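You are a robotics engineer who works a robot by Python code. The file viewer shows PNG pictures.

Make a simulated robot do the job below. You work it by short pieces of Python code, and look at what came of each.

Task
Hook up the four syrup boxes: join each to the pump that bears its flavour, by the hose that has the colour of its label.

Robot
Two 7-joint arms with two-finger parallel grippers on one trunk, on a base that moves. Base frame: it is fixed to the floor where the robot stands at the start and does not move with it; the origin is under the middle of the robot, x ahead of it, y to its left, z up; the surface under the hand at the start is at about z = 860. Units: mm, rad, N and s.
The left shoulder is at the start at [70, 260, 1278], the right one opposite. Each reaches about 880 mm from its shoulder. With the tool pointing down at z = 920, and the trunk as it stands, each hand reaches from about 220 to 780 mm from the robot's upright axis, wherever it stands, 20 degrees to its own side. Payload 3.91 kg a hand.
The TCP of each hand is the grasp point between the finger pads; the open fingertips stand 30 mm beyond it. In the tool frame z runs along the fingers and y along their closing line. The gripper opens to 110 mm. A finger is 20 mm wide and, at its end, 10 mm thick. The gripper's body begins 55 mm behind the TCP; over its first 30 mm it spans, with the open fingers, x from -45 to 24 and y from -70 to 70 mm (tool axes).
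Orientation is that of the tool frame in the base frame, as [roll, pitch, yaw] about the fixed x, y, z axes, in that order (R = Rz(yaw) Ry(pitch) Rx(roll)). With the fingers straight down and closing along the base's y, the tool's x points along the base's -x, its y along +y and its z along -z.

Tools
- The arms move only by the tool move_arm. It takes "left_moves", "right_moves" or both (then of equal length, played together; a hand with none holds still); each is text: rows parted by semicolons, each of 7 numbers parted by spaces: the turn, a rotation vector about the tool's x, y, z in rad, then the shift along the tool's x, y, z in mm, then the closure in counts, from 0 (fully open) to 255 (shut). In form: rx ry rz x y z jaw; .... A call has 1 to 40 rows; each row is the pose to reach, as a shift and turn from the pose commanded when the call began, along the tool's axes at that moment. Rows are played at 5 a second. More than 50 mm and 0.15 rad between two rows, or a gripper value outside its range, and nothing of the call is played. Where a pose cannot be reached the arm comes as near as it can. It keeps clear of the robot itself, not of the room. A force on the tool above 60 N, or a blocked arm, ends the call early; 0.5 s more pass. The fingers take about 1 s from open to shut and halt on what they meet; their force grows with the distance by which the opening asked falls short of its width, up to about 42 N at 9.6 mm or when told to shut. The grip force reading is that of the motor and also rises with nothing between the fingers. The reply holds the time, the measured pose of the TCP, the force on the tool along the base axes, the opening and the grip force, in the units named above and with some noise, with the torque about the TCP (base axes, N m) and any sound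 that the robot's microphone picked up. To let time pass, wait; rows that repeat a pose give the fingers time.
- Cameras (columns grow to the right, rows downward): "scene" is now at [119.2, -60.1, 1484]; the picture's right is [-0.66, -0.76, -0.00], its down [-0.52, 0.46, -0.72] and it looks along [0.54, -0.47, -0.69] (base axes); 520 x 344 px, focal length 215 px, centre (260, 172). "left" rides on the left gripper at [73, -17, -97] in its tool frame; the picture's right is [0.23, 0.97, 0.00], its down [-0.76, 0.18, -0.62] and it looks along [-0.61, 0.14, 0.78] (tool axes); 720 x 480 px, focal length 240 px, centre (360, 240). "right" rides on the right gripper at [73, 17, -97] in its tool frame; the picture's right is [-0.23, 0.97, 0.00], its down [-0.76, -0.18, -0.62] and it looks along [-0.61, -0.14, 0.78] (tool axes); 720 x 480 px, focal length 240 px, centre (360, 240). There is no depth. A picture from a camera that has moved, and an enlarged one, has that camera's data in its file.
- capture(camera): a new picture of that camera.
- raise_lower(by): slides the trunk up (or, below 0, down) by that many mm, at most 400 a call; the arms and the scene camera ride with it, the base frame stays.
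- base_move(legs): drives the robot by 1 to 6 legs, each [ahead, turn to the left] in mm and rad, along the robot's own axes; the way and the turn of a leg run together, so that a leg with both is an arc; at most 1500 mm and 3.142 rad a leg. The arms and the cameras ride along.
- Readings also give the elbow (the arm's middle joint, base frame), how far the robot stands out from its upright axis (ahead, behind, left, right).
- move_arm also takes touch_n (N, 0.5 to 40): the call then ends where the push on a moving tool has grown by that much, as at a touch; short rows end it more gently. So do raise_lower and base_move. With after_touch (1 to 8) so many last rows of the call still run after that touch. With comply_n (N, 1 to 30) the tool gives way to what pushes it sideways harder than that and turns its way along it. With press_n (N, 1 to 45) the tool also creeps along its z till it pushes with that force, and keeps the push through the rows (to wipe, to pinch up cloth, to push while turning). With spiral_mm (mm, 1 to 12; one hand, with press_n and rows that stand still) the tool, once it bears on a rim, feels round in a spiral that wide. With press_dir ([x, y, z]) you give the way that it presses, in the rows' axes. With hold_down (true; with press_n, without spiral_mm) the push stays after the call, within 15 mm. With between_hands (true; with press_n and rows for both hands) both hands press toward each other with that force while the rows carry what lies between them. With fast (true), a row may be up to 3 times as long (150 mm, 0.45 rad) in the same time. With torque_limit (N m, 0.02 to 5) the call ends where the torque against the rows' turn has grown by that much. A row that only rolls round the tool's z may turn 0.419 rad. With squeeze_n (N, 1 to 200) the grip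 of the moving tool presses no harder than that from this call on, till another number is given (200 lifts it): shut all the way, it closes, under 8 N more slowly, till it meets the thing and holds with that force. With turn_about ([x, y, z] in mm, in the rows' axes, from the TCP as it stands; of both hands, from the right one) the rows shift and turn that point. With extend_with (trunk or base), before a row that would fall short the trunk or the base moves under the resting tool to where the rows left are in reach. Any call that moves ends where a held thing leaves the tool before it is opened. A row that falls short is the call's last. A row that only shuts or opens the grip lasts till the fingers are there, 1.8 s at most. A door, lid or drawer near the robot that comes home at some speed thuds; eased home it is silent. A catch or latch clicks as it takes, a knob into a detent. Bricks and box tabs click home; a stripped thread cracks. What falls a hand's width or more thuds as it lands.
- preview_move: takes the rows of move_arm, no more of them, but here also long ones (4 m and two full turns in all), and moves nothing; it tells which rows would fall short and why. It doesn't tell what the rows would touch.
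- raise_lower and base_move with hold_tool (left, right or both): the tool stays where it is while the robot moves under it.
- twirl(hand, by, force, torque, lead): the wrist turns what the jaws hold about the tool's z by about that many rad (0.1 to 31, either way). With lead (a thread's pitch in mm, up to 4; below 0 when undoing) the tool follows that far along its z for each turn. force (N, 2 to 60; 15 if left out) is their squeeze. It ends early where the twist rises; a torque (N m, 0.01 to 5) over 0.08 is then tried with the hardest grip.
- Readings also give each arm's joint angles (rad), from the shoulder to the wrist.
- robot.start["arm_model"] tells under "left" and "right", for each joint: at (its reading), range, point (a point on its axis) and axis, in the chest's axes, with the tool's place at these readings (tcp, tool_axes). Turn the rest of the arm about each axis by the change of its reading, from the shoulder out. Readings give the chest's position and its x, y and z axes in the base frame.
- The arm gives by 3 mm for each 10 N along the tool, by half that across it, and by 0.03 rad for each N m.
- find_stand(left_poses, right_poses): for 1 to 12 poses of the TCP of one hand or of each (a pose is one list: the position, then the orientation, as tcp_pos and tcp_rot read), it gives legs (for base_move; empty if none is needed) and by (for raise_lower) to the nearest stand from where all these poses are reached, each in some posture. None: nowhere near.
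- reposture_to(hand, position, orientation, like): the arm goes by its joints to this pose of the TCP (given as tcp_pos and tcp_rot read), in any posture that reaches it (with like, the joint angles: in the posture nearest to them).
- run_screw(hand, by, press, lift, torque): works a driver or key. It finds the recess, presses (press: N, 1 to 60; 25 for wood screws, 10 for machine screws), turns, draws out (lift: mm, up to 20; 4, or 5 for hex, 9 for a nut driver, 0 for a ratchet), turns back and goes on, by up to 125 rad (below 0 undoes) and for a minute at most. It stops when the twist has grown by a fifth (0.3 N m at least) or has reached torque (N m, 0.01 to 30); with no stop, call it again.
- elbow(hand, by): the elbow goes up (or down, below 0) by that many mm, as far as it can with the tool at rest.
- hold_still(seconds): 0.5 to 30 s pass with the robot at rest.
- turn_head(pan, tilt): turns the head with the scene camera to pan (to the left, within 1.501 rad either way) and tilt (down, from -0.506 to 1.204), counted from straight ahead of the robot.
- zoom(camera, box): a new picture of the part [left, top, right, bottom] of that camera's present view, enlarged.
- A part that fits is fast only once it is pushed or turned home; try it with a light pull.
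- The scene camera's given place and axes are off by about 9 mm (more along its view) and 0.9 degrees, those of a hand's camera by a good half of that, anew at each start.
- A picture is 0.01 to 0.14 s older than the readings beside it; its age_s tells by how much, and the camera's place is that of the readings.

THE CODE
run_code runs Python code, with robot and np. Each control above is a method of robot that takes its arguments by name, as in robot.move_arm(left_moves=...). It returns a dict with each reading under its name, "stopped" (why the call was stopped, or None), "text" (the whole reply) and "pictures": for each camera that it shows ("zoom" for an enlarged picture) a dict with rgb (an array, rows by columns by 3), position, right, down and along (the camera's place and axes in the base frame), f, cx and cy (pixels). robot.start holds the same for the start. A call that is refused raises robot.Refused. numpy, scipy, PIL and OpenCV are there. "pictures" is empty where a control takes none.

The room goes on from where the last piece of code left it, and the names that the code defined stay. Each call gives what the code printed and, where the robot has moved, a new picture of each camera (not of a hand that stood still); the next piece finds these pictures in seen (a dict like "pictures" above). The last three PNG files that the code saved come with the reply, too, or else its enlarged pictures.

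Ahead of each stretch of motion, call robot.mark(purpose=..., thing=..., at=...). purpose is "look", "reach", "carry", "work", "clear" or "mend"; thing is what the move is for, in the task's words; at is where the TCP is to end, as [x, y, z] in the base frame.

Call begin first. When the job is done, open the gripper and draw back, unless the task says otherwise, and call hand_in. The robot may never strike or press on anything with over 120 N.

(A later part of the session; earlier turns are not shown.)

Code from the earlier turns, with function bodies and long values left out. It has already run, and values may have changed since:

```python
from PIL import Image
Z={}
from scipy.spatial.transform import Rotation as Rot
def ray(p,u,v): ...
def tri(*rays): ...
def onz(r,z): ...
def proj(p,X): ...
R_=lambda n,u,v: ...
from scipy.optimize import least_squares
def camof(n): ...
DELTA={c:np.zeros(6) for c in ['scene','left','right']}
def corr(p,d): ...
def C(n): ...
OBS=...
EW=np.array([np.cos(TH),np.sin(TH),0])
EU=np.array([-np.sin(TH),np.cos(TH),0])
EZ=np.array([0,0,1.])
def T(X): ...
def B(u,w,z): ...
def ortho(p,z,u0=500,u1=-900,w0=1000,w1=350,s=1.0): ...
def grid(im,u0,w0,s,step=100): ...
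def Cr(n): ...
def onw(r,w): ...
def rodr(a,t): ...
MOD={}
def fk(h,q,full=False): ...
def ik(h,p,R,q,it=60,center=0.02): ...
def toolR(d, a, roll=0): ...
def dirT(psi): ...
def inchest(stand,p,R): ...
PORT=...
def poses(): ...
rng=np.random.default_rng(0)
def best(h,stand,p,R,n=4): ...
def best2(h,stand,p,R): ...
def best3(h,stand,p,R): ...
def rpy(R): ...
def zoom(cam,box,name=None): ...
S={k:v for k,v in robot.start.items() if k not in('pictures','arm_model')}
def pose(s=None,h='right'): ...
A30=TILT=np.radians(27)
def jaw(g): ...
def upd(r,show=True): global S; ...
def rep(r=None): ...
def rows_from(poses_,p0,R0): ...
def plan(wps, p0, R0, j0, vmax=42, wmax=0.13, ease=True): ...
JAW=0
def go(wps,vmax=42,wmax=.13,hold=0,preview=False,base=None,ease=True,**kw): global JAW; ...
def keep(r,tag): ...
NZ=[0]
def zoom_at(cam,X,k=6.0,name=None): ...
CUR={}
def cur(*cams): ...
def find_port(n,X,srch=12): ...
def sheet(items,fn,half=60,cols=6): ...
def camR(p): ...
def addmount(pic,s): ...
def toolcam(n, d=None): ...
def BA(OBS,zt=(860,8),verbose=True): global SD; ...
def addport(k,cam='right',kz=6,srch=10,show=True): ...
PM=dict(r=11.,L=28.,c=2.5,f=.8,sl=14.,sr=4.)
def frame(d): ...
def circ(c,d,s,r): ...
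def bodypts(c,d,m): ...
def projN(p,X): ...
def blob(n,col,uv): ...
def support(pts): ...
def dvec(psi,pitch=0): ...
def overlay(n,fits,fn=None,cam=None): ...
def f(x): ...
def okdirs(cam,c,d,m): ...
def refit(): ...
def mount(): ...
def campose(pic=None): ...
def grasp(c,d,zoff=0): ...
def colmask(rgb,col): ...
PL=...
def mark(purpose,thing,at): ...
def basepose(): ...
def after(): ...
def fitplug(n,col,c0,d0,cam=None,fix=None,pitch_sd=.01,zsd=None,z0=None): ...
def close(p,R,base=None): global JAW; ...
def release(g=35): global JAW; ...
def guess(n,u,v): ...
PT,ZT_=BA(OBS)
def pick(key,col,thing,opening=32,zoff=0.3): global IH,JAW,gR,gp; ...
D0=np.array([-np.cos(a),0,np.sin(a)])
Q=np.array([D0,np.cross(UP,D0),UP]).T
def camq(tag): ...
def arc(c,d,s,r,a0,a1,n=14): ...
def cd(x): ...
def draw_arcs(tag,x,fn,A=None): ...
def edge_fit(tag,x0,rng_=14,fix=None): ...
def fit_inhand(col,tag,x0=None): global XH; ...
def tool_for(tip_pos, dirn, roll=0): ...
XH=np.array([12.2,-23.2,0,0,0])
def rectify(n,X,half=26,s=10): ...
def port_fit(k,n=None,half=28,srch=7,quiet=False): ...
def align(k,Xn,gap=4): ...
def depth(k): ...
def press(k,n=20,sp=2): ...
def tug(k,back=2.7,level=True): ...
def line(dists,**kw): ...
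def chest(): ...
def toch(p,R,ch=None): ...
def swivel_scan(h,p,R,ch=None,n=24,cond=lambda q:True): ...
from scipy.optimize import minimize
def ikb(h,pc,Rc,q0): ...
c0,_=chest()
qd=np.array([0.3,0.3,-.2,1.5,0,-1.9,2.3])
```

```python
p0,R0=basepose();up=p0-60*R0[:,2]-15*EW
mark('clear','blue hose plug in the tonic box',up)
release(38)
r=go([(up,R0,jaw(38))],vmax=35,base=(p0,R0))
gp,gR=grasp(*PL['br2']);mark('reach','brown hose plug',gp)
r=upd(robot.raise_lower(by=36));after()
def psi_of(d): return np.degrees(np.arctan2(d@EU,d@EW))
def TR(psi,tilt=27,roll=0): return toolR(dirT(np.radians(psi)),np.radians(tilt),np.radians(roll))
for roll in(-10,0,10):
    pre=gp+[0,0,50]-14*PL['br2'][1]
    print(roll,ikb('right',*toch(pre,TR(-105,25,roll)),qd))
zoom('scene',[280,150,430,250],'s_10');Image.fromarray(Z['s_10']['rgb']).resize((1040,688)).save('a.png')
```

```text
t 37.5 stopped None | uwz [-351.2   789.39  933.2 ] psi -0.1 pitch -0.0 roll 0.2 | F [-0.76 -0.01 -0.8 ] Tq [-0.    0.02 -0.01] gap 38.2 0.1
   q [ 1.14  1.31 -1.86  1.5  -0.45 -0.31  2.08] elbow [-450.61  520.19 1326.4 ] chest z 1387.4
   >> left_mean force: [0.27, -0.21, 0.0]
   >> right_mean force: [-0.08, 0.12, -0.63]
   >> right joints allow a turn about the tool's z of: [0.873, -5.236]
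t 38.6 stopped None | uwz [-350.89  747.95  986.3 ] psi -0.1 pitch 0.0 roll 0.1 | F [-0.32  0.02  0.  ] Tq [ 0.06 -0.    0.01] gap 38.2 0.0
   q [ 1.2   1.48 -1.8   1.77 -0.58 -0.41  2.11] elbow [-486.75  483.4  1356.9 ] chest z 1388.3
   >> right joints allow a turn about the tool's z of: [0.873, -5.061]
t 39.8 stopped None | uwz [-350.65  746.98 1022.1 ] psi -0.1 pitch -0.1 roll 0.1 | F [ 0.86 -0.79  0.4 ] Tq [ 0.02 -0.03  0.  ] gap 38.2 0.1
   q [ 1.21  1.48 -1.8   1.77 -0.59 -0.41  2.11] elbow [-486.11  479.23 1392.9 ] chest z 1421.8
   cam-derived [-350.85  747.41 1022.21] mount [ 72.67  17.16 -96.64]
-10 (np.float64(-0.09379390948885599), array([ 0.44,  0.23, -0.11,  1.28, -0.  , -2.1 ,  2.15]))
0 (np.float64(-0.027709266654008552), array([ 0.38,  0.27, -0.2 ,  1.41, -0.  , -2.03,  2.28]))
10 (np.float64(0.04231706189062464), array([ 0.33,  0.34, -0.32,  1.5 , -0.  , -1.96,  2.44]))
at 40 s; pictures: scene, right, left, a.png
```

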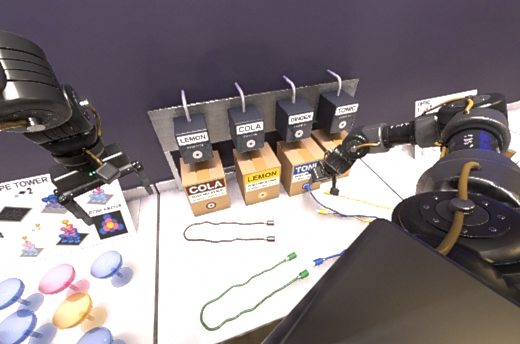

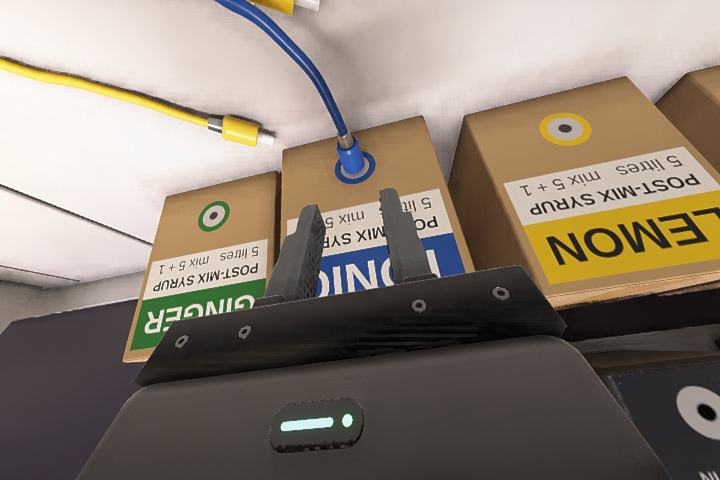

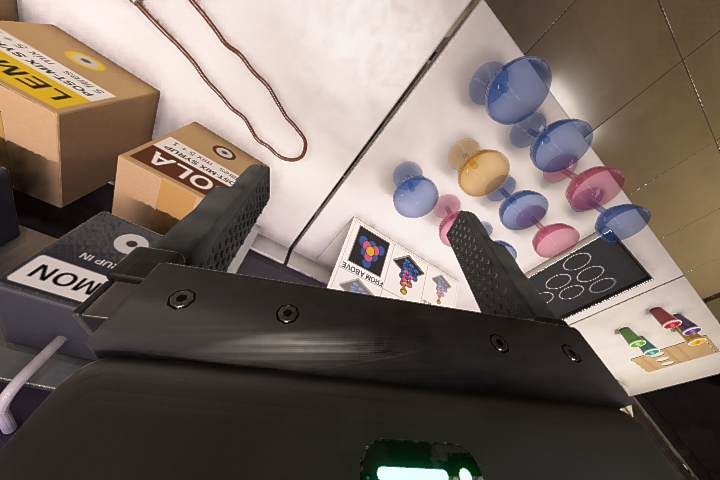

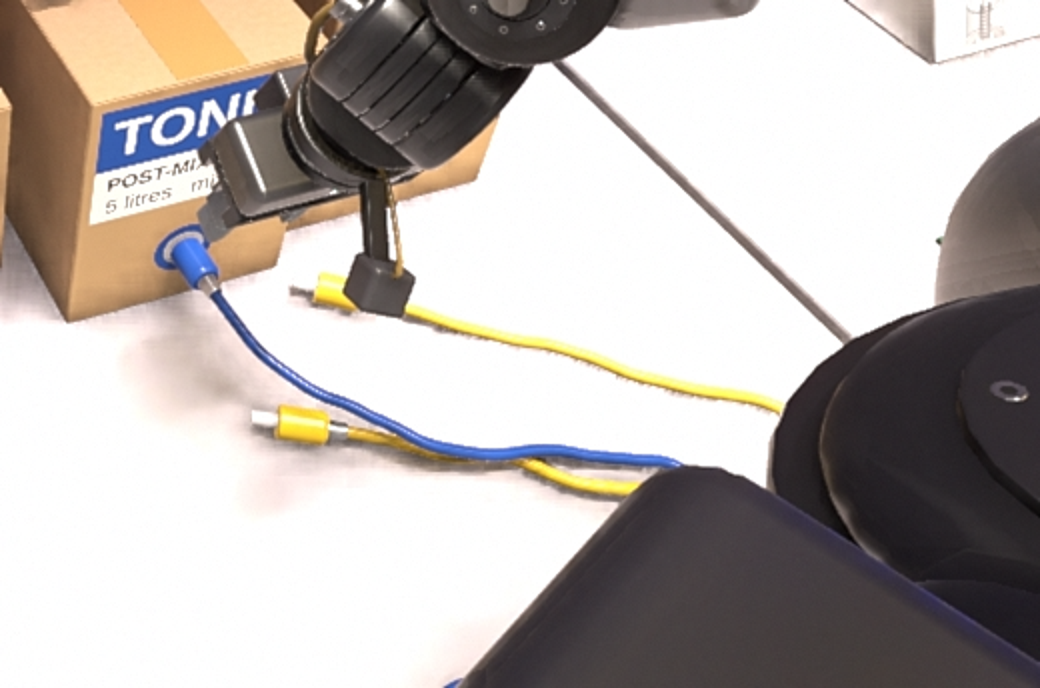

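```python
for k in('Bginger','Blemon','Pcola'):
    o=addport(k,srch=8);OBS[k].append(o)
PT,_=BA(OBS)
for k in PORT: print(k,T(PT[k]),SD[k])
n=zoom_at('right',PT['Btonic']-15*EW,6,'seat1');c,d=fitplug(n,'b',PT['Btonic']-14.2*EW,EW,pitch_sd=.1,zsd=.3,z0=PT['Btonic'][2]);overlay(n,[(PT['Btonic']-14.2*EW,EW)],'b.png')
ny=zoom_at('right',B(-452,776,869),5,'y_6');PL['y2']=fitplug('y_6','y',B(-452,776,869),dirT(np.radians(62)),zsd=.5,z0=869);overlay('y_6',[PL['y2']],'c.png')
gp,gR=grasp(*PL['br2']);pre=gp+[0,0,42]-12*PL['br2'][1];preR=TR(-103,24,8)
wps=[(B(-260,690,1005),TR(-40),jaw(36)),(B(-165,700,965),TR(-85,25,6),jaw(36)),(pre,preR,jaw(36))]
ps=go(wps+[(gp,gR,jaw(36))],preview=True)
```

```text
Bginger right pred [360.01 240.06] found 362.4 246.9 area 63
Blemon right pred [360.17 239.63] found 347.0 255.8 area 74
Pcola right pred [666.17 240.17] found 641.0 242.1 area 120
rms 0.4867611211317595 zt 858.1859402668498 +- 0.7627941666835448
{'scene': (array([-2.18,  1.12, -3.74]), array([ 0.51, -0.67,  0.82])), 'left': (array([-4.47, -0.59,  6.16]), array([-0.16, -0.  , -0.47])), 'right': (array([ 2.3 , -1.63, -8.21]), array([-0.09,  1.04,  0.37]))}
bad []
Bcola [ 76.3  846.79 908.53] [0.98 0.78 0.86]
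Blemon [-148.02  831.31  908.54] [0.76 0.6  0.71]
Btonic [-351.28  816.89  908.75] [0.66 0.56 0.66]
Bginger [-531.13  844.12  909.3 ] [0.74 0.66 0.69]
Plemon [  76.4   892.45 1147.86] [1.23 0.84 1.02]
Pcola [-123.99  891.73 1148.04] [0.65 0.7  0.66]
Pginger [-322.94  889.64 1149.43] [3.85 4.82 3.59]
Ptonic [-523.53  889.94 1148.83] [1.36 2.11 1.8 ]
  fit seat1 [-348.01  786.21  937.19] [ 64.37 157.61] rms 29.07
  fit y_6 [-451.3   776.33  872.84] [56.46  4.15] rms 2.8
17 rows right hand would fall short: row 5, 6, 7, 8, 9, 10, 11, 12, 13, 14, 15, 16, 17 (row 5: joint 7 at its end (1 is at the shoulder); short by 14.0 mm and 0.105 rad; another posture of the arm reaches the last pose; with extend_with the robot looks for a place from which the rows are in reach)
at 40 s; pictures: scene, b.png, c.png
```

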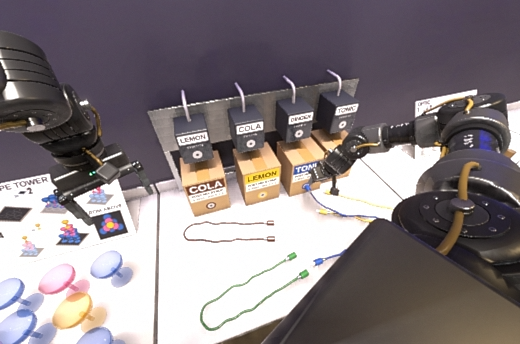

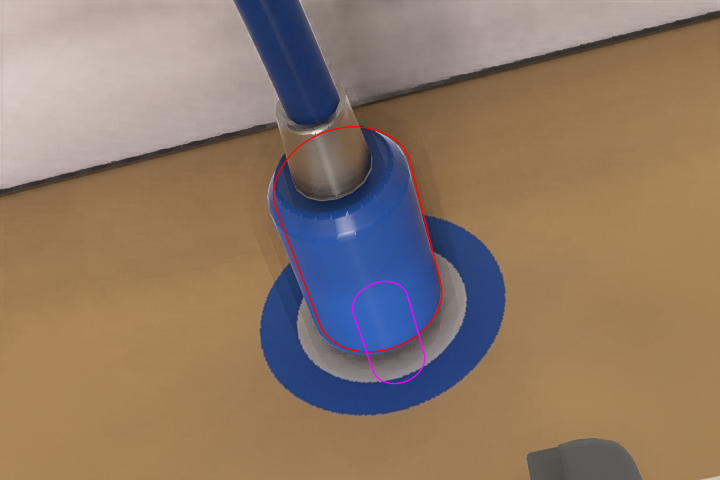

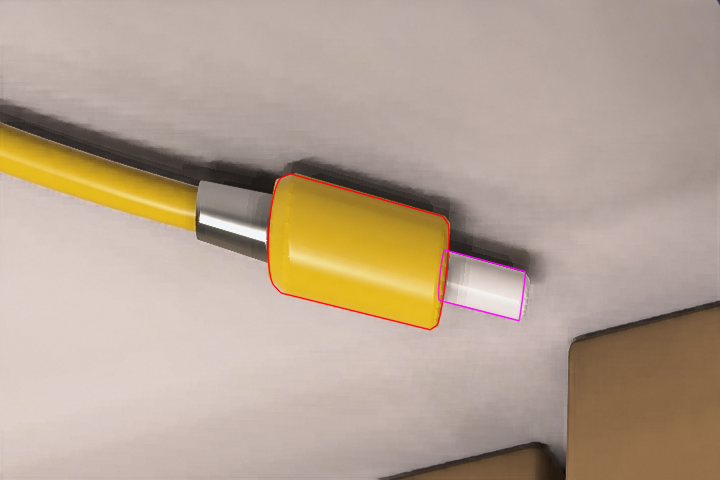

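```python
def sim_joint(q0,q1,n=11):
    c,Rc=chest()
    for t in np.linspace(0,1,n):
        q=q0+(q1-q0)*t;p,R,P,A=fk('right',q,True);p=c+Rc@p;R=Rc@R
        pts=np.array([p+R@v for v in[[10,30,30],[-10,30,30],[10,-30,30],[-10,-30,30],[-45,70,-55],[-45,-70,-55],[24,70,-55],[24,-70,-55],[95,17,-97]]])
        print('%.1f'%t,'tcp',T(p),'max w %.0f min z %.0f'%((pts@EW).max(),pts[:,2].min()),'elbow',T(c+Rc@P[3]),'wrist',T(c+Rc@P[5]))
qn=np.array(S['right_joint angles'])
pre=gp+[0,0,62]-16*PL['br2'][1]+B(0,-18,0);preR=TR(-92,23,8)
m,q1=ikb('right',*toch(pre,preR),qd);print(m,q1);sim_joint(qn,q1)
cam=C('y_6');h=support(blob('y_6','y',proj(cam,PL['y2'][0])));ok=okdirs(cam,*PL['y2'],PM)
s=least_squares(lambda x:(support(projN(cam,bodypts(B(x[0],x[1],869.3),dvec(x[2]),dict(PM,r=x[3],L=x[4],c=x[5],f=x[6]))))-h)[ok],[-451,776,1,11,29,2,1],loss='soft_l1');print(s.x,np.sqrt(np.mean(s.fun**2)))
```

```text
0.04788778560536068 [ 0.26  0.35 -0.29  1.66 -0.   -1.96  2.22]
0.0 tcp [-350.69  747.13 1022.2 ] max w 770 min z 991 elbow [-486.08  481.26 1392.14] wrist [-350.85  660.96 1191.54]
0.1 tcp [-294.32  797.33 1035.45] max w 823 min z 1005 elbow [-462.6   511.37 1372.13] wrist [-295.25  686.62 1189.87]
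0.2 tcp [-236.15  832.76 1048.05] max w 862 min z 1018 elbow [-437.02  534.76 1346.09] wrist [-238.8   702.62 1186.47]
0.3 tcp [-182.98  854.41 1058.95] max w 887 min z 1028 elbow [-410.15  550.59 1315.24] wrist [-184.78  710.31 1182.78]
0.4 tcp [-139.97  864.19 1066.34] max w 900 min z 1034 elbow [-382.71  558.33 1280.94] wrist [-136.03  711.7  1179.62]
0.5 tcp [-110.03  863.8  1067.82] max w 903 min z 1033 elbow [-355.28  557.7  1244.64] wrist [ -94.84  709.06 1177.03]
0.6 tcp [ -93.69  853.97 1061.09] max w 896 min z 1024 elbow [-328.34  548.75 1207.81] wrist [ -62.84  704.44 1174.18]
0.7 tcp [ -89.33  834.16 1044.79] max w 878 min z 1006 elbow [-302.23  531.75 1171.89] wrist [ -41.03  699.26 1169.57]
0.8 tcp [ -93.71  802.89 1019.33] max w 846 min z 979 elbow [-277.15  507.23 1138.24] wrist [ -29.76  693.96 1161.26]
0.9 tcp [-102.77  758.59  987.3 ] max w 805 min z 948 elbow [-253.18  475.91 1108.13] wrist [ -28.81  687.8  1147.36]
1.0 tcp [-112.38  700.65  953.2 ] max w 766 min z 918 elbow [-230.31  438.7  1082.66] wrist [ -37.41  678.94 1126.43]
[-453.68  778.57    0.91   10.75   30.03    2.6     0.93] 0.2818042131667479
at 40 s; pictures: none, as the robot has not moved
```

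```python
PM.update(r=10.8,L=30.,c=2.6,f=.9,sl=15.)
ZT=858.3
def grasp(c,d,zoff=0):
    d=d-EZ*d[2];d/=np.linalg.norm(d);p=c-11.7*d;p[2]=ZT+33.2+zoff;return p,toolR(d,TILT)
PL['y2']=(B(-453.7,778.6,869.3),dvec(.91))
r=upd(robot.elbow(hand='right',by=-270))
gp,gR=grasp(*PL['br2']);pre=gp+[0,0,42]-12*PL['br2'][1];preR=TR(-103,24,8)
wps=[(B(-260,690,1005),TR(-40),jaw(36)),(B(-165,700,965),TR(-85,25,6),jaw(36)),(pre,preR,jaw(36))]
ps=go(wps+[(gp,gR,jaw(36))],preview=True)
```

```text
t 42.9 stopped None | uwz [-350.2   747.01 1022.2 ] psi -0.0 pitch 0.0 roll 0.2 | F [-0.56 -0.31  0.7 ] Tq [ 0.04  0.   -0.01] gap 38.2 0.1
   q [-0.08  0.92  0.34  1.68 -1.31 -0.75  1.67] elbow [-444.82  413.23 1203.7 ] chest z 1423.2
   >> right hand out of reach, approached as far as the arm can: row 1
17 rows right hand would fall short: row 5, 6, 7, 8, 9, 10, 11, 12, 13, 14, 15, 16, 17 (row 5: joint 5, 7 at its end (1 is at the shoulder); short by 7.0 mm and 0.052 rad; another posture of the arm reaches the last pose; with extend_with the robot looks for a place from which the rows are in reach)
at 43 s; pictures: scene
```

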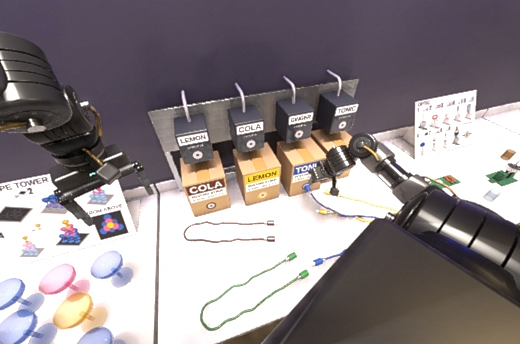

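```python
qn=np.array(S['right_joint angles'])
for pre_,R_ in[(B(-125,690,965),TR(-90,23,8)),(B(-150,620,990),TR(-70,22,5))]:
    m,q1=ikb('right',*toch(pre_,R_),qd);print(m,q1);sim_joint(qn,q1,9)
# the swivel family at the present tool pose
pc,Rc=fk('right',qn);q=qn.copy();c,Rch=chest()
for i in range(14):
    pp,RR,P,A=fk('right',q,True);J=np.vstack([np.cross(A,pp-P).T/300,A.T]);nv=np.linalg.svd(J)[2][-1]
    if i==0: nv*=np.sign(-nv[5])
    else: nv*=np.sign(nv@pv)
    pv=nv;q=q+.2*nv
    for _ in range(4):
        pp,RR,P,A=fk('right',q,True);J=np.vstack([np.cross(A,pp-P).T/300,A.T]);q=q+np.linalg.pinv(J)@np.r_[(pc-pp)/300,Rot.from_matrix(Rc@RR.T).as_rotvec()]
    print(q,T(c+Rch@P[3]))
```

```text
0.022580038479469284 [ 0.21  0.37 -0.26  1.75 -0.   -1.98  2.17]
0.0 tcp [-348.78  747.9  1021.53] max w 770 min z 990 elbow [-442.08  413.71 1201.66] wrist [-349.59  661.88 1190.95]
0.1 tcp [-330.25  766.01 1008.11] max w 795 min z 977 elbow [-423.14  414.   1179.88] wrist [-316.83  667.75 1170.17]
0.2 tcp [-310.32  777.06  997.38] max w 812 min z 965 elbow [-402.14  414.94 1159.7 ] wrist [-281.66  672.55 1153.45]
0.4 tcp [-288.43  780.58  988.41] max w 819 min z 955 elbow [-379.24  416.43 1141.34] wrist [-244.63  676.02 1140.89]
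0.5 tcp [-263.84  776.45  980.6 ] max w 819 min z 946 elbow [-354.62  418.34 1124.94] wrist [-206.3   677.93 1132.53]
0.6 tcp [-235.73  764.83  973.77] max w 813 min z 938 elbow [-328.48  420.56 1110.68] wrist [-167.22  678.05 1128.29]
0.8 tcp [-203.41  746.14  968.29] max w 799 min z 932 elbow [-301.03  422.94 1098.66] wrist [-127.93  676.17 1128.  ]
0.9 tcp [-166.48  720.95  964.96] max w 778 min z 928 elbow [-272.48  425.33 1088.98] wrist [ -88.98  672.09 1131.42]
1.0 tcp [-125.  690.  965.] max w 754 min z 930 elbow [-243.07  427.58 1081.72] wrist [ -50.83  665.68 1138.23]
-0.0070997964949762625 [-0.02  0.4  -0.17  2.1  -0.   -2.01  1.84]
0.0 tcp [-348.78  747.9  1021.53] max w 770 min z 990 elbow [-442.08  413.71 1201.66] wrist [-349.59  661.88 1190.95]
0.1 tcp [-327.72  759.63 1012.17] max w 787 min z 981 elbow [-426.91  408.04 1180.78] wrist [-314.41  659.18 1172.9 ]
0.2 tcp [-305.87  763.51 1006.53] max w 796 min z 976 elbow [-410.31  402.04 1161.06] wrist [-278.39  654.05 1159.39]
0.4 tcp [-283.6   759.07 1003.01] max w 796 min z 972 elbow [-392.37  395.71 1142.6 ] wrist [-242.35  646.59 1150.48]
0.5 tcp [-260.8   746.26 1000.24] max w 786 min z 968 elbow [-373.19  389.08 1125.52] wrist [-207.11  636.94 1146.07]
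0.6 tcp [-236.89  725.31  997.3 ] max w 767 min z 964 elbow [-352.88  382.15 1109.89] wrist [-173.46  625.31 1145.88]
0.8 tcp [-211.01  696.77  994.03] max w 747 min z 960 elbow [-331.54  374.94 1095.8 ] wrist [-142.1   611.96 1149.47]
0.9 tcp [-182.23  661.36  991.1 ] max w 720 min z 956 elbow [-309.3   367.48 1083.33] wrist [-113.62  597.17 1156.25]
1.0 tcp [-150.  620.  990.] max w 687 min z 956 elbow [-286.28  359.77 1072.54] wrist [ -88.43  581.25 1165.52]
[-0.03  0.83  0.44  1.66 -1.41 -0.82  1.61] [-421.16  414.2  1177.89]
[ 0.03  0.75  0.54  1.64 -1.51 -0.9   1.55] [-397.92  417.95 1157.46]
[ 0.09  0.67  0.64  1.62 -1.62 -0.98  1.51] [-373.28  424.87 1140.98]
[ 0.15  0.6   0.73  1.59 -1.72 -1.07  1.47] [-348.25  434.77 1128.9 ]
[ 0.22  0.53  0.83  1.57 -1.83 -1.16  1.44] [-324.07  447.33 1121.56]
[ 0.29  0.48  0.92  1.54 -1.96 -1.25  1.44] [-302.29  461.94 1119.1 ]
[ 0.36  0.45  1.    1.5  -2.09 -1.33  1.46] [-284.83  477.43 1121.17]
[ 0.42  0.43  1.06  1.46 -2.23 -1.39  1.53] [-273.11  492.03 1126.51]
[ 0.47  0.43  1.09  1.42 -2.37 -1.45  1.63] [-266.56  504.49 1133.3 ]
[ 0.51  0.43  1.1   1.38 -2.51 -1.48  1.75] [-263.28  514.57 1140.14]
[ 0.54  0.43  1.09  1.35 -2.65 -1.51  1.89] [-261.46  522.67 1146.34]
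[ 0.56  0.44  1.07  1.32 -2.78 -1.53  2.03] [-259.94  529.23 1151.62]
[ 0.58  0.44  1.04  1.3  -2.91 -1.54  2.18] [-258.04  534.53 1155.85]
[ 0.6   0.44  1.02  1.29 -3.03 -1.54  2.33] [-255.39  538.75 1158.96]
at 43 s; pictures: none, as the robot has not moved
```

```python
def sim_max(q0,q1,n=15):
    c,Rc=chest();mw=0;mz=1e9
    for t in np.linspace(0,1,n):
        q=q0+(q1-q0)*t;p,R=fk('right',q);p=c+Rc@p;R=Rc@R
        pts=np.array([p+R@v for v in[[10,30,30],[-10,30,30],[10,-30,30],[-10,-30,30],[-45,25,-55],[-45,-25,-55],[-24,62,-55],[-24,-62,-55],[24,62,-55],[24,-62,-55],[95,17,-97]]])
        mw=max(mw,(pts@EW).max());mz=min(mz,pts[:,2].min())
    return round(mw),round(mz)
for w in(640,670):
  for z in(950,975):
    for psi in(-85,-105):
      for tilt,roll in((15,0),(20,8)):
        m,q1=ikb('right',*toch(B(-120,w,z),TR(psi,tilt,roll)),qd);print(w,z,psi,tilt,roll,round(m,2),q1,sim_max(qn,q1))
```

```text
640 950 -85 15 0 -0.01 [ 0.08  0.24 -0.07  1.85 -0.   -2.01  1.93] (804, 916)
640 950 -85 20 8 0.07 [ 0.06  0.36 -0.26  1.9  -0.   -1.94  2.15] (800, 914)
640 950 -105 15 0 -0.07 [ 0.12  0.21 -0.02  1.8  -0.   -2.08  2.22] (809, 914)
640 950 -105 20 8 -0.04 [ 0.11  0.32 -0.22  1.83 -0.   -2.05  2.42] (806, 912)
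640 975 -85 15 0 -0.08 [ 0.1   0.24 -0.06  1.91 -0.   -2.09  1.91] (808, 938)
640 975 -85 20 8 -0.01 [ 0.08  0.36 -0.24  1.96 -0.   -2.02  2.12] (804, 938)
640 975 -105 15 0 -0.15 [ 0.14  0.21 -0.02  1.86 -0.   -2.15  2.2 ] (812, 936)
640 975 -105 20 8 -0.12 [ 0.13  0.32 -0.2   1.89 -0.   -2.12  2.4 ] (809, 935)
670 950 -85 15 0 0.02 [ 0.15  0.24 -0.06  1.76 -0.   -1.99  1.9 ] (814, 916)
670 950 -85 20 8 0.09 [ 0.13  0.35 -0.23  1.81 -0.   -1.91  2.1 ] (809, 914)
670 950 -105 15 0 -0.04 [ 0.19  0.21 -0.02  1.7  -0.   -2.05  2.19] (819, 914)
670 950 -105 20 8 -0.01 [ 0.18  0.31 -0.2   1.73 -0.   -2.02  2.38] (815, 913)
670 975 -85 15 0 -0.06 [ 0.17  0.24 -0.05  1.82 -0.   -2.06  1.88] (817, 939)
670 975 -85 20 8 0.02 [ 0.14  0.35 -0.21  1.87 -0.   -1.99  2.08] (813, 938)
670 975 -105 15 0 -0.12 [ 0.21  0.22 -0.01  1.76 -0.   -2.12  2.18] (822, 936)
670 975 -105 20 8 -0.08 [ 0.2   0.32 -0.19  1.79 -0.   -2.09  2.36] (818, 935)
at 43 s; pictures: none, as the robot has not moved
```

```python
def ik_local(p,R,q,n=12):
    pc,Rc=toch(p,R);p0,R0=fk('right',q);q=q.copy();rv=Rot.from_matrix(Rc@R0.T).as_rotvec()
    for t in np.linspace(0,1,n)[1:]:
        for _ in range(3):
            pp,RR,P,A=fk('right',q,True);J=np.vstack([np.cross(A,pp-P).T/300,A.T])
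            q=q+np.linalg.pinv(J)@np.r_[(p0+t*(pc-p0)-pp)/300,Rot.from_matrix(Rot.from_rotvec(t*rv).as_matrix()@R0@RR.T).as_rotvec()]
    return q
hov=B(-126,700,940);hovR=TR(-100,26,9);m,q1=ikb('right',*toch(hov,hovR),qd);print(m,q1)
for mid,mR in[(B(-300,660,975),TR(-5)),(B(-270,650,975),TR(-15)),(B(-300,680,985),TR(0))]:
    qm=ik_local(mid,mR,qn);print(qm,sim_max(qm,q1));go([(mid,mR,jaw(36))],preview=True)
sim_joint(ik_local(B(-300,660,975),TR(-5),qn),q1,9)
```

```text
0.03689362618346652 [ 0.27  0.37 -0.32  1.59 -0.   -1.97  2.37]
[-0.29  0.76  0.35  1.96 -1.26 -0.95  1.83] (767, 899)
4 rows every row is in reach
[-0.15  0.75  0.19  2.01 -1.49 -1.11  2.3 ] (767, 904)
5 rows every row is in reach
[-0.24  0.8   0.34  1.91 -1.27 -0.88  1.76] (779, 901)
4 rows every row is in reach
0.0 tcp [-300.  660.  975.] max w 685 min z 944 elbow [-428.85  343.57 1158.99] wrist [-292.49  574.13 1144.33]
0.1 tcp [-285.29  684.7   966.22] max w 716 min z 934 elbow [-408.52  352.41 1142.08] wrist [-266.31  590.78 1130.3 ]
0.2 tcp [-270.59  703.57  958.05] max w 742 min z 924 elbow [-386.65  362.79 1127.04] wrist [-238.19  607.53 1118.76]
0.4 tcp [-254.56  716.39  950.43] max w 761 min z 915 elbow [-363.39  374.54 1114.12] wrist [-208.28  623.99 1109.87]
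0.5 tcp [-236.05  723.25  943.71] max w 774 min z 908 elbow [-338.9   387.4  1103.53] wrist [-176.72  639.74 1103.73]
0.6 tcp [-214.23  724.48  938.55] max w 778 min z 902 elbow [-313.36  401.15 1095.43] wrist [-143.76  654.4  1100.49]
0.8 tcp [-188.62  720.59  935.73] max w 776 min z 899 elbow [-286.96  415.51 1089.97] wrist [-109.65  667.59 1100.21]
0.9 tcp [-159.13  712.21  936.01] max w 773 min z 900 elbow [-259.89  430.21 1087.23] wrist [ -74.73  678.95 1102.96]
1.0 tcp [-126.  700.  940.] max w 770 min z 904 elbow [-232.35  444.96 1087.26] wrist [ -39.4   688.18 1108.71]
at 43 s; pictures: scene
```

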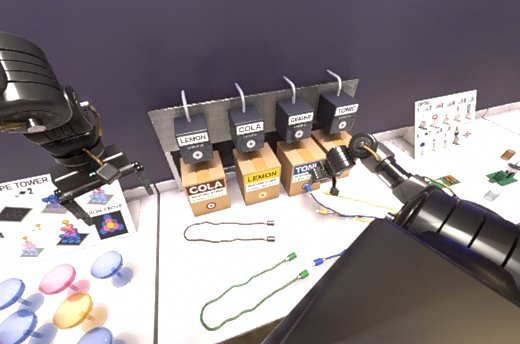

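```python
hov=B(-126,701,940);hovR=TR(-97,26,12);m,q1=ikb('right',*toch(hov,hovR),qd);print(m,q1)
r=go([(B(-300,660,985),TR(-5),jaw(36))],base=basepose())
qm=np.array(S['right_joint angles']);chk=sim_max(qm,q1);print(chk)
if chk[0]<785 and chk[1]>890:
    r=upd(robot.reposture_to(hand='right',position=[float(x) for x in hov],orientation=[float(x) for x in rpy(hovR)],like=[float(x) for x in q1]));after()
    zoom_at('right',PL['br2'][0],4,'br_7');PL['br2']=fitplug('br_7','r',*PL['br2'],zsd=1,z0=869.3);overlay('br_7',[PL['br2']],'c.png')
    gp,gR=grasp(*PL['br2']);go([(gp,gR,jaw(34))],preview=True)
```

```text
0.07930380487549185 [ 0.25  0.4  -0.37  1.63 -0.   -1.93  2.39]
t 44.2 stopped None | uwz [-299.29  659.73  986.6 ] psi -5.4 pitch 0.3 roll -0.0 | F [ 0.78 -0.22  0.2 ] Tq [ 0.01 -0.02  0.01] gap 36.2 0.1
   q [-0.3   0.89  0.25  2.   -1.21 -0.91  1.97] elbow [-455.43  359.99 1191.8 ] chest z 1423.1
   >> right joints allow a turn about the tool's z of: [1.047, -5.236]
(768, 901)
t 46.4 stopped None | uwz [-124.8   701.41  939.9 ] psi -96.7 pitch -1.0 roll 12.0 | F [-0.45 -0.03  0.9 ] Tq [ 0.    0.03 -0.03] gap 36.2 0.0
   q [ 0.26  0.4  -0.37  1.62 -0.02 -1.93  2.4 ] elbow [-244.07  441.51 1090.1 ] chest z 1422.8
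   cam-derived [-125.12  699.89  939.8 ] mount [ 72.96  15.81 -96.44]
  fit br_7 [-142.82  709.3   866.77] [-108.84   -0.1 ] rms 2.16
4 rows every row is in reach
at 46 s; pictures: scene, right, c.png
```

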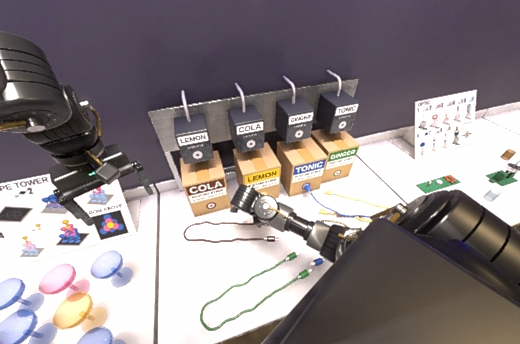

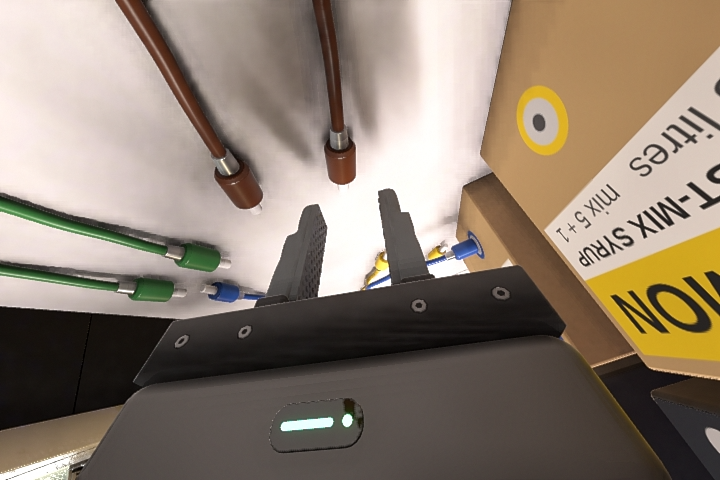

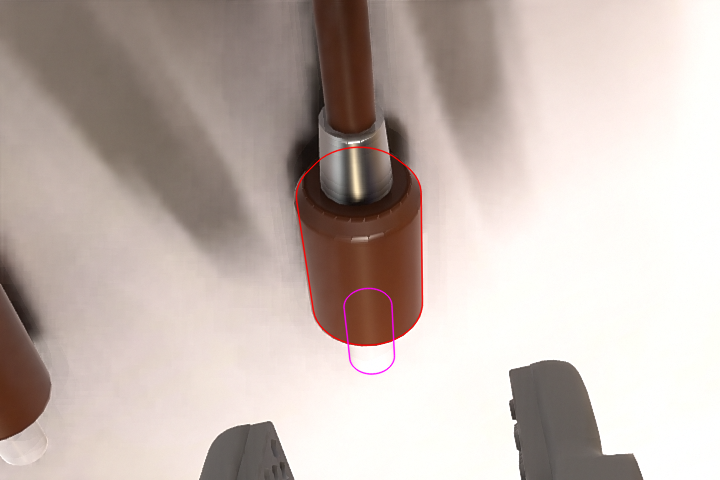

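```python
def locate(key,col,kz=4):
    n=zoom_at('right',PL[key][0],kz);c,d=fitplug(n,col,*PL[key]);o=C(n)['position']
    c=o+(c-o)*(ZT+11-o[2])/(c-o)[2];d=d-EZ*d[2];PL[key]=(c,d/np.linalg.norm(d));overlay(n,[PL[key]],'c.png');print('  ',key,T(c),psi_of(d));return n
locate('br2','r')
o=addport('Blemon',srch=8);OBS['Blemon'].append(o)
gp,gR=grasp(*PL['br2'],.3)
IH=(Q@np.array([12.5,0,-22.8]),D0);pi_,Ri=tool_for(PT['Bcola']-16*EW,EW)
cw=[(gp+[0,0,25]+B(8,0,0),TR(-98,27,5),255),(B(-60,715,950),TR(-60,27,5),255),(B(40,750,945),TR(-18),255),(pi_,Ri,255)]
ps=go([(gp,gR,jaw(34))]+cw,preview=True)
```

```text
fit z42 [-143.74  709.26  866.03] [-109.3    -0.01] rms 5.01
   br2 [-140.5   709.59  869.3 ] -109.29738071206586
Blemon right pred [360.42 239.83] found 345.4 244.9 area 62
19 rows every row is in reach
at 46 s; pictures: scene, c.png
```

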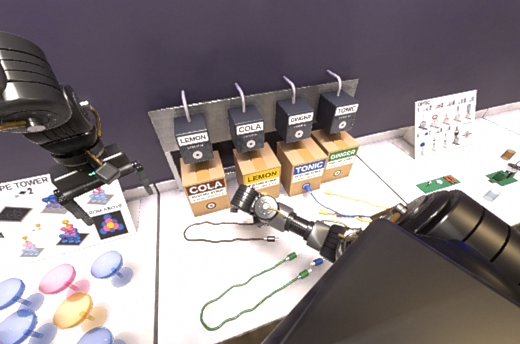

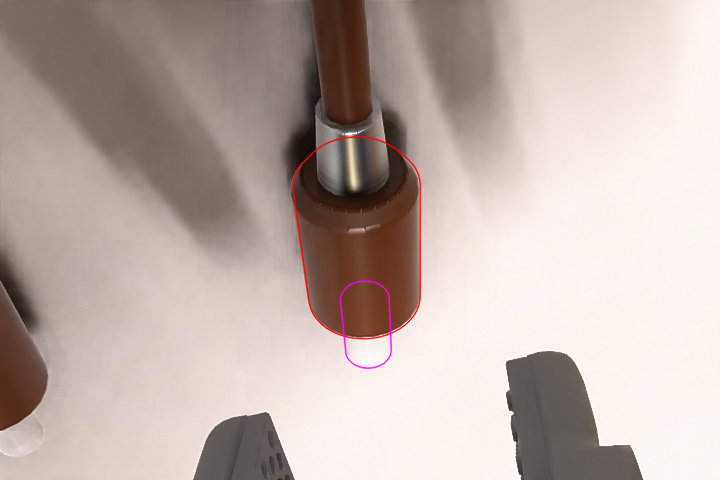

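```python
def pick(key,col,thing,opening=32,zoff=0.3,via=None):
    global gp,gR,IH,JAW
    c,d=PL[key];gp,gR=grasp(c,d,zoff);mark('reach',thing,gp);p0,R0=basepose()
    vR=gR if via is None else toolR(d,TILT,np.radians(via))
    ps=plan([(gp+[0,0,24]-2*d,vR,jaw(opening)),(gp,gR,jaw(opening))],p0,R0,JAW,28,.12)
    ps+=[(gp,gR,255)]
    r=robot.move_arm(right_moves=rows_from(ps,p0,R0));JAW=255;upd(r);after();print('   target',T(gp))
    NZ[0]+=1;IH=fit_inhand(col,'h_%d'%NZ[0])
def fit_inhand(col,tag,x0=None,rng_=12):
    global XH
    zoom('right',[288,172,408,252],tag)
    if x0 is None: x0=[12.4,-22.6,0,0,0]
    XH=edge_fit(tag,x0,rng_);c,d=cd(XH);return Q@c,Q@d
pick('br2','r','brown hose plug',35,via=3)
```

```text
t 48.5 stopped None | uwz [-129.49  714.54  892.3 ] psi -109.5 pitch -0.1 roll -0.1 | F [-0.21  0.52  0.4 ] Tq [-0.    0.02  0.01] gap 19.1 42.3
   q [ 0.37  0.27 -0.23  1.24  0.04 -1.91  2.33] elbow [-190.18  467.38 1093.1 ] chest z 1422.8
   >> right joints allow a turn about the tool's z of: [1.745, -2.269]
   cam-derived [-130.03  712.69  891.72] mount [ 72.42  15.55 -95.71]
   target [-129.45  713.45  891.8 ]
  in hand: fwd 12.2 up -23.0 pitch 1.5 | tip [ 41.36   0.03 -22.25] res [-0.55 -0.98  0.47 -0.52]
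at 49 s; pictures: scene, right, hand.png
```

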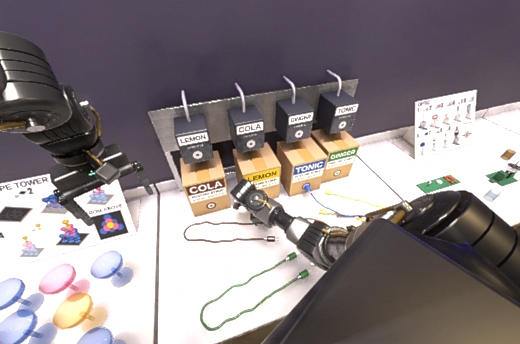

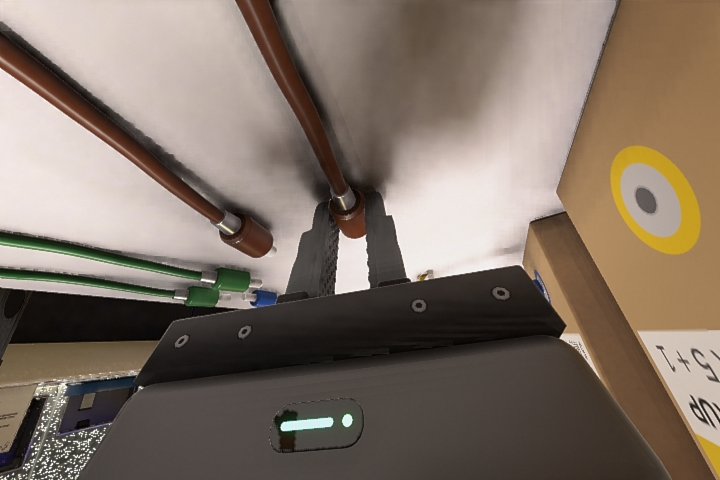

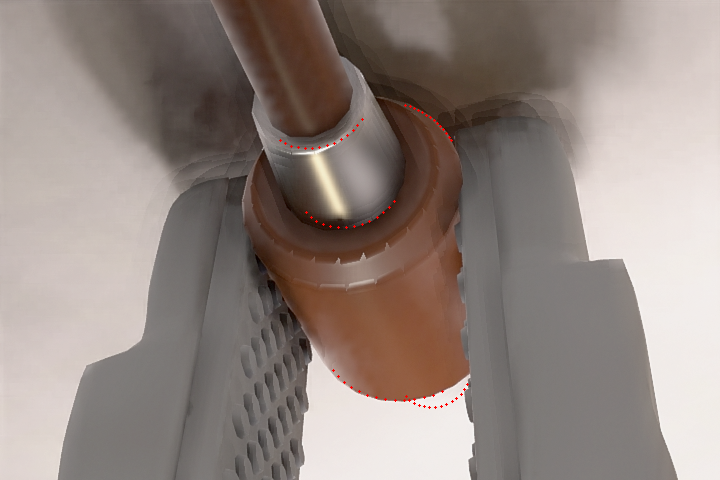

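```python
pi_,Ri=tool_for(PT['Bcola']-12*EW,EW)
cw=[(B(-130,716,918),TR(-99,27,5),255),(B(-128,722,955),TR(-65,27,6),255),(B(-90,735,985),TR(-20),255),(B(-40,745,975),TR(0),255)]
go(cw+[(pi_,Ri,255)],preview=True)
mark('carry','brown hose plug to the cola box',pi_)
r=go(cw,vmax=35,base=basepose());after()
def top(cam='scene',fn='o.png',z=None):
    p=corr(CUR[cam],DELTA[cam]);p['rgb']=CUR[cam]['rgb'];Image.fromarray(grid(ortho(p,z or ZT+4,500,-800,950,350),500,950,1)).save(fn)
top()
```

```text
20 rows every row is in reach
t 52.3 stopped None | uwz [-38.27 746.67 976.8 ] psi 0.0 pitch 0.3 roll -0.1 | F [ 0.88 -0.48 -0.3 ] Tq [-0.05 -0.01 -0.02] gap 19.1 42.4
   q [ 0.21  0.22 -0.01  1.76 -0.56 -1.52  0.98] elbow [-194.84  411.   1069.3 ] chest z 1422.8
   >> right joints allow a turn about the tool's z of: [3.84, -4.887]
   cam-derived [-39.52 744.76 975.65] mount [ 75.44  16.03 -96.54]
at 52 s; pictures: scene, right, o.png
```

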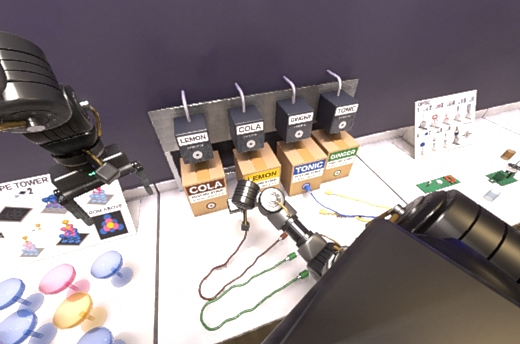

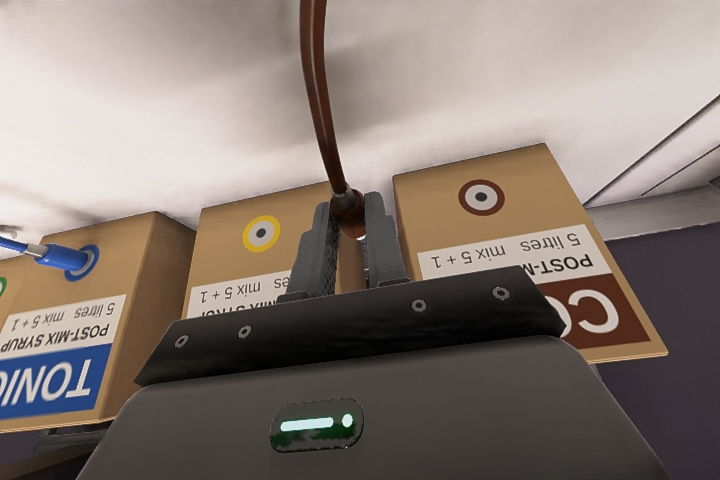

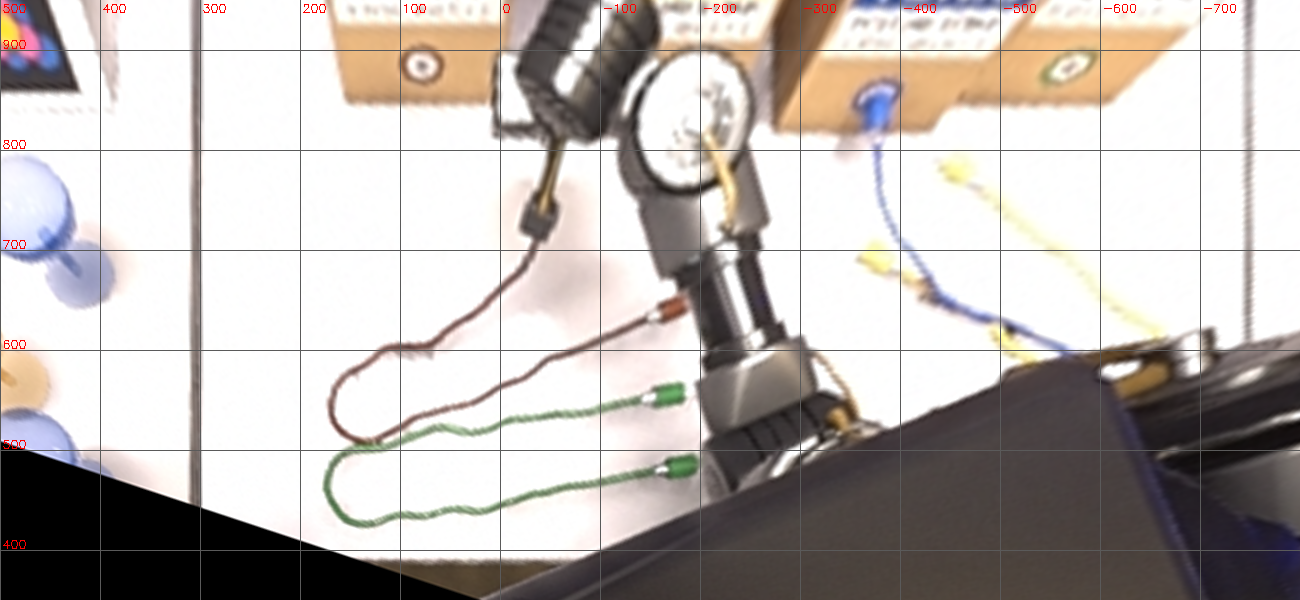

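```python
for k in('Bcola','Blemon'):
    o=addport(k,srch=8);OBS[k].append(o)
PT,_=BA(OBS)
print({k:T(PT[k]) for k in PORT})
IH=fit_inhand('r','h_50',XH,5)
pi_,Ri=tool_for(PT['Bcola']-8*EW,EW)
r=go([(pi_+B(-30,-14,6),Ri,255),(pi_,Ri,255)],vmax=32,base=basepose());after()
Xn,n=port_fit('Bcola',srch=4)
```

```text
Bcola right pred [360.34 239.92] found 356.4 239.6 area 80
Blemon right pred [360.  239.9] found 355.1 239.8 area 70
rms 0.478933712302763 zt 858.1758047247525 +- 0.725669420466895
{'scene': (array([-2.15,  1.21, -3.74]), array([ 0.49, -0.65,  0.78])), 'left': (array([-4.3 , -0.92,  6.12]), array([-0.12, -0.01, -0.48])), 'right': (array([ 2.47, -1.6 , -8.36]), array([-0.06,  1.05,  0.34]))}
bad []
{'Bcola': array([ 76.09, 846.21, 908.4 ]), 'Blemon': array([-148.19,  830.78,  908.53]), 'Btonic': array([-351.4 ,  816.51,  908.83]), 'Bginger': array([-531.2 ,  843.84,  909.35]), 'Plemon': array([  76.33,  891.94, 1147.67]), 'Pcola': array([-123.98,  891.43, 1147.82]), 'Pginger': array([-322.95,  889.43, 1149.31]), 'Ptonic': array([-523.55,  889.81, 1148.8 ])}
  in hand: fwd 11.9 up -22.9 pitch 0.6 | tip [ 41.15   0.04 -22.61] res [-0.45 -1.56  0.12 -0.34]
t 54.0 stopped None | uwz [ 76.13 799.44 932.  ] psi 0.3 pitch -0.6 roll 0.0 | F [0.33 1.05 0.  ] Tq [-0.02 -0.    0.  ] gap 19.1 42.2
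   q [ 0.52  0.22 -0.47  1.27 -0.32 -1.31  1.11] elbow [-145.71  502.85 1113.4 ] chest z 1422.8
   >> right joints allow a turn about the tool's z of: [2.967, -6.109]
   cam-derived [ 74.94 797.5  931.73] mount [ 74.93  16.23 -97.39]
  port Bcola [ 74.89 846.21 908.8 ] scale 1.020 | tip [ 75.15 838.39 908.65] dir [ 0.  1. -0.] | port-tip [-0.26  7.83  0.15]
at 54 s; pictures: scene, right, hand.png, port.png
```

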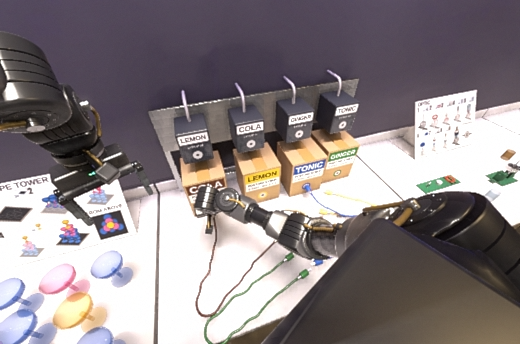

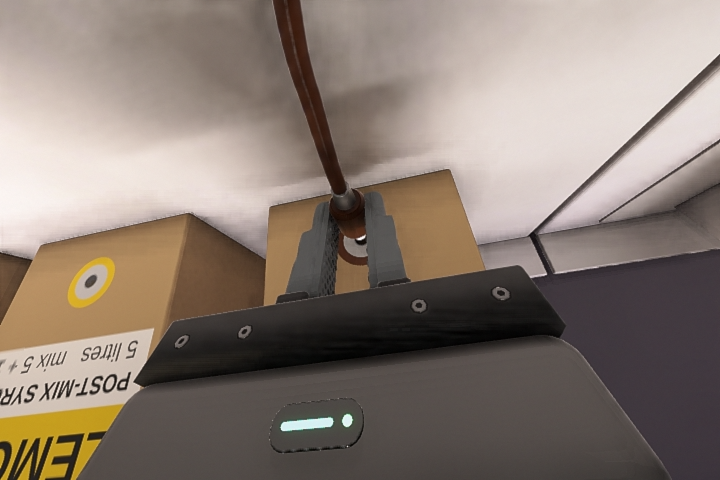

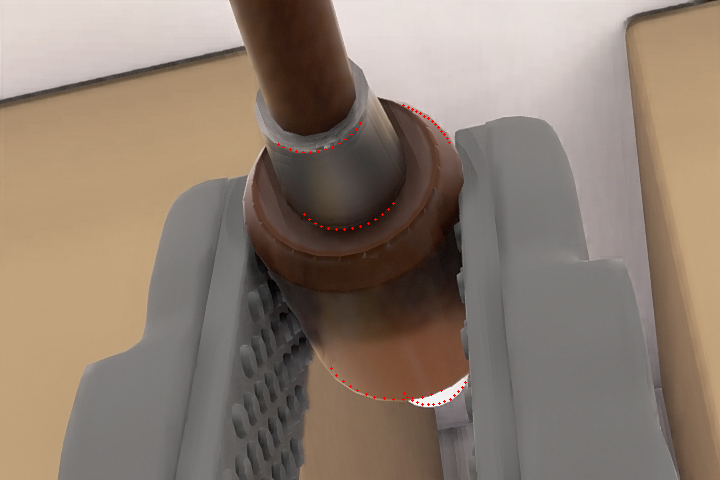

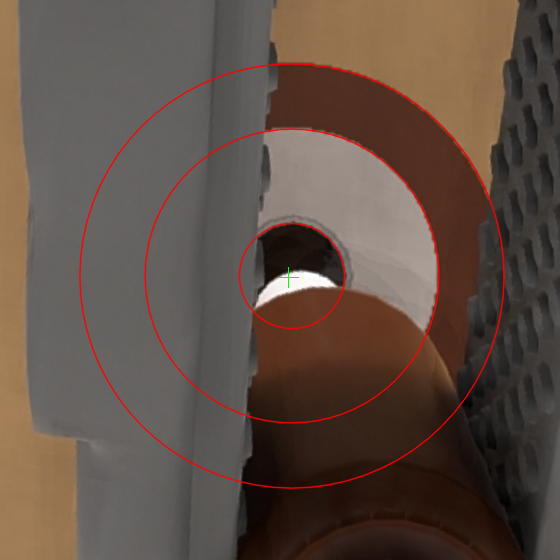

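```python
mark('work','brown hose plug into the cola box',tool_for(Xn+15*EW,EW)[0])
r=press('Bcola',20,0)
zoom('right',[288,172,408,252],'h_51');draw_arcs('h_51',XH,'hand.png');top()
```

```text
t 54.9 stopped None | uwz [ 75.8  811.07 932.6 ] psi 0.3 pitch -1.0 roll 0.1 | F [-1.97 -3.4   2.3 ] Tq [-0.04 -0.02 -0.05] gap 19.1 42.2
   q [ 0.55  0.21 -0.45  1.22 -0.32 -1.29  1.1 ] elbow [-137.95  505.56 1117.9 ] chest z 1423.2
   >> left_mean force: [-0.03, -0.28, -0.12]
   >> right_mean force: [-1.43, 0.38, -0.07]
   >> right joints allow a turn about the tool's z of: [2.967, -6.109]
   cam-derived [ 75.01 810.27 933.15] mount [ 73.66  16.48 -97.55]
   tip - port (u,w,z) [-0.78  4.81  1.43]
at 55 s; pictures: scene, right, hand.png, o.png
```

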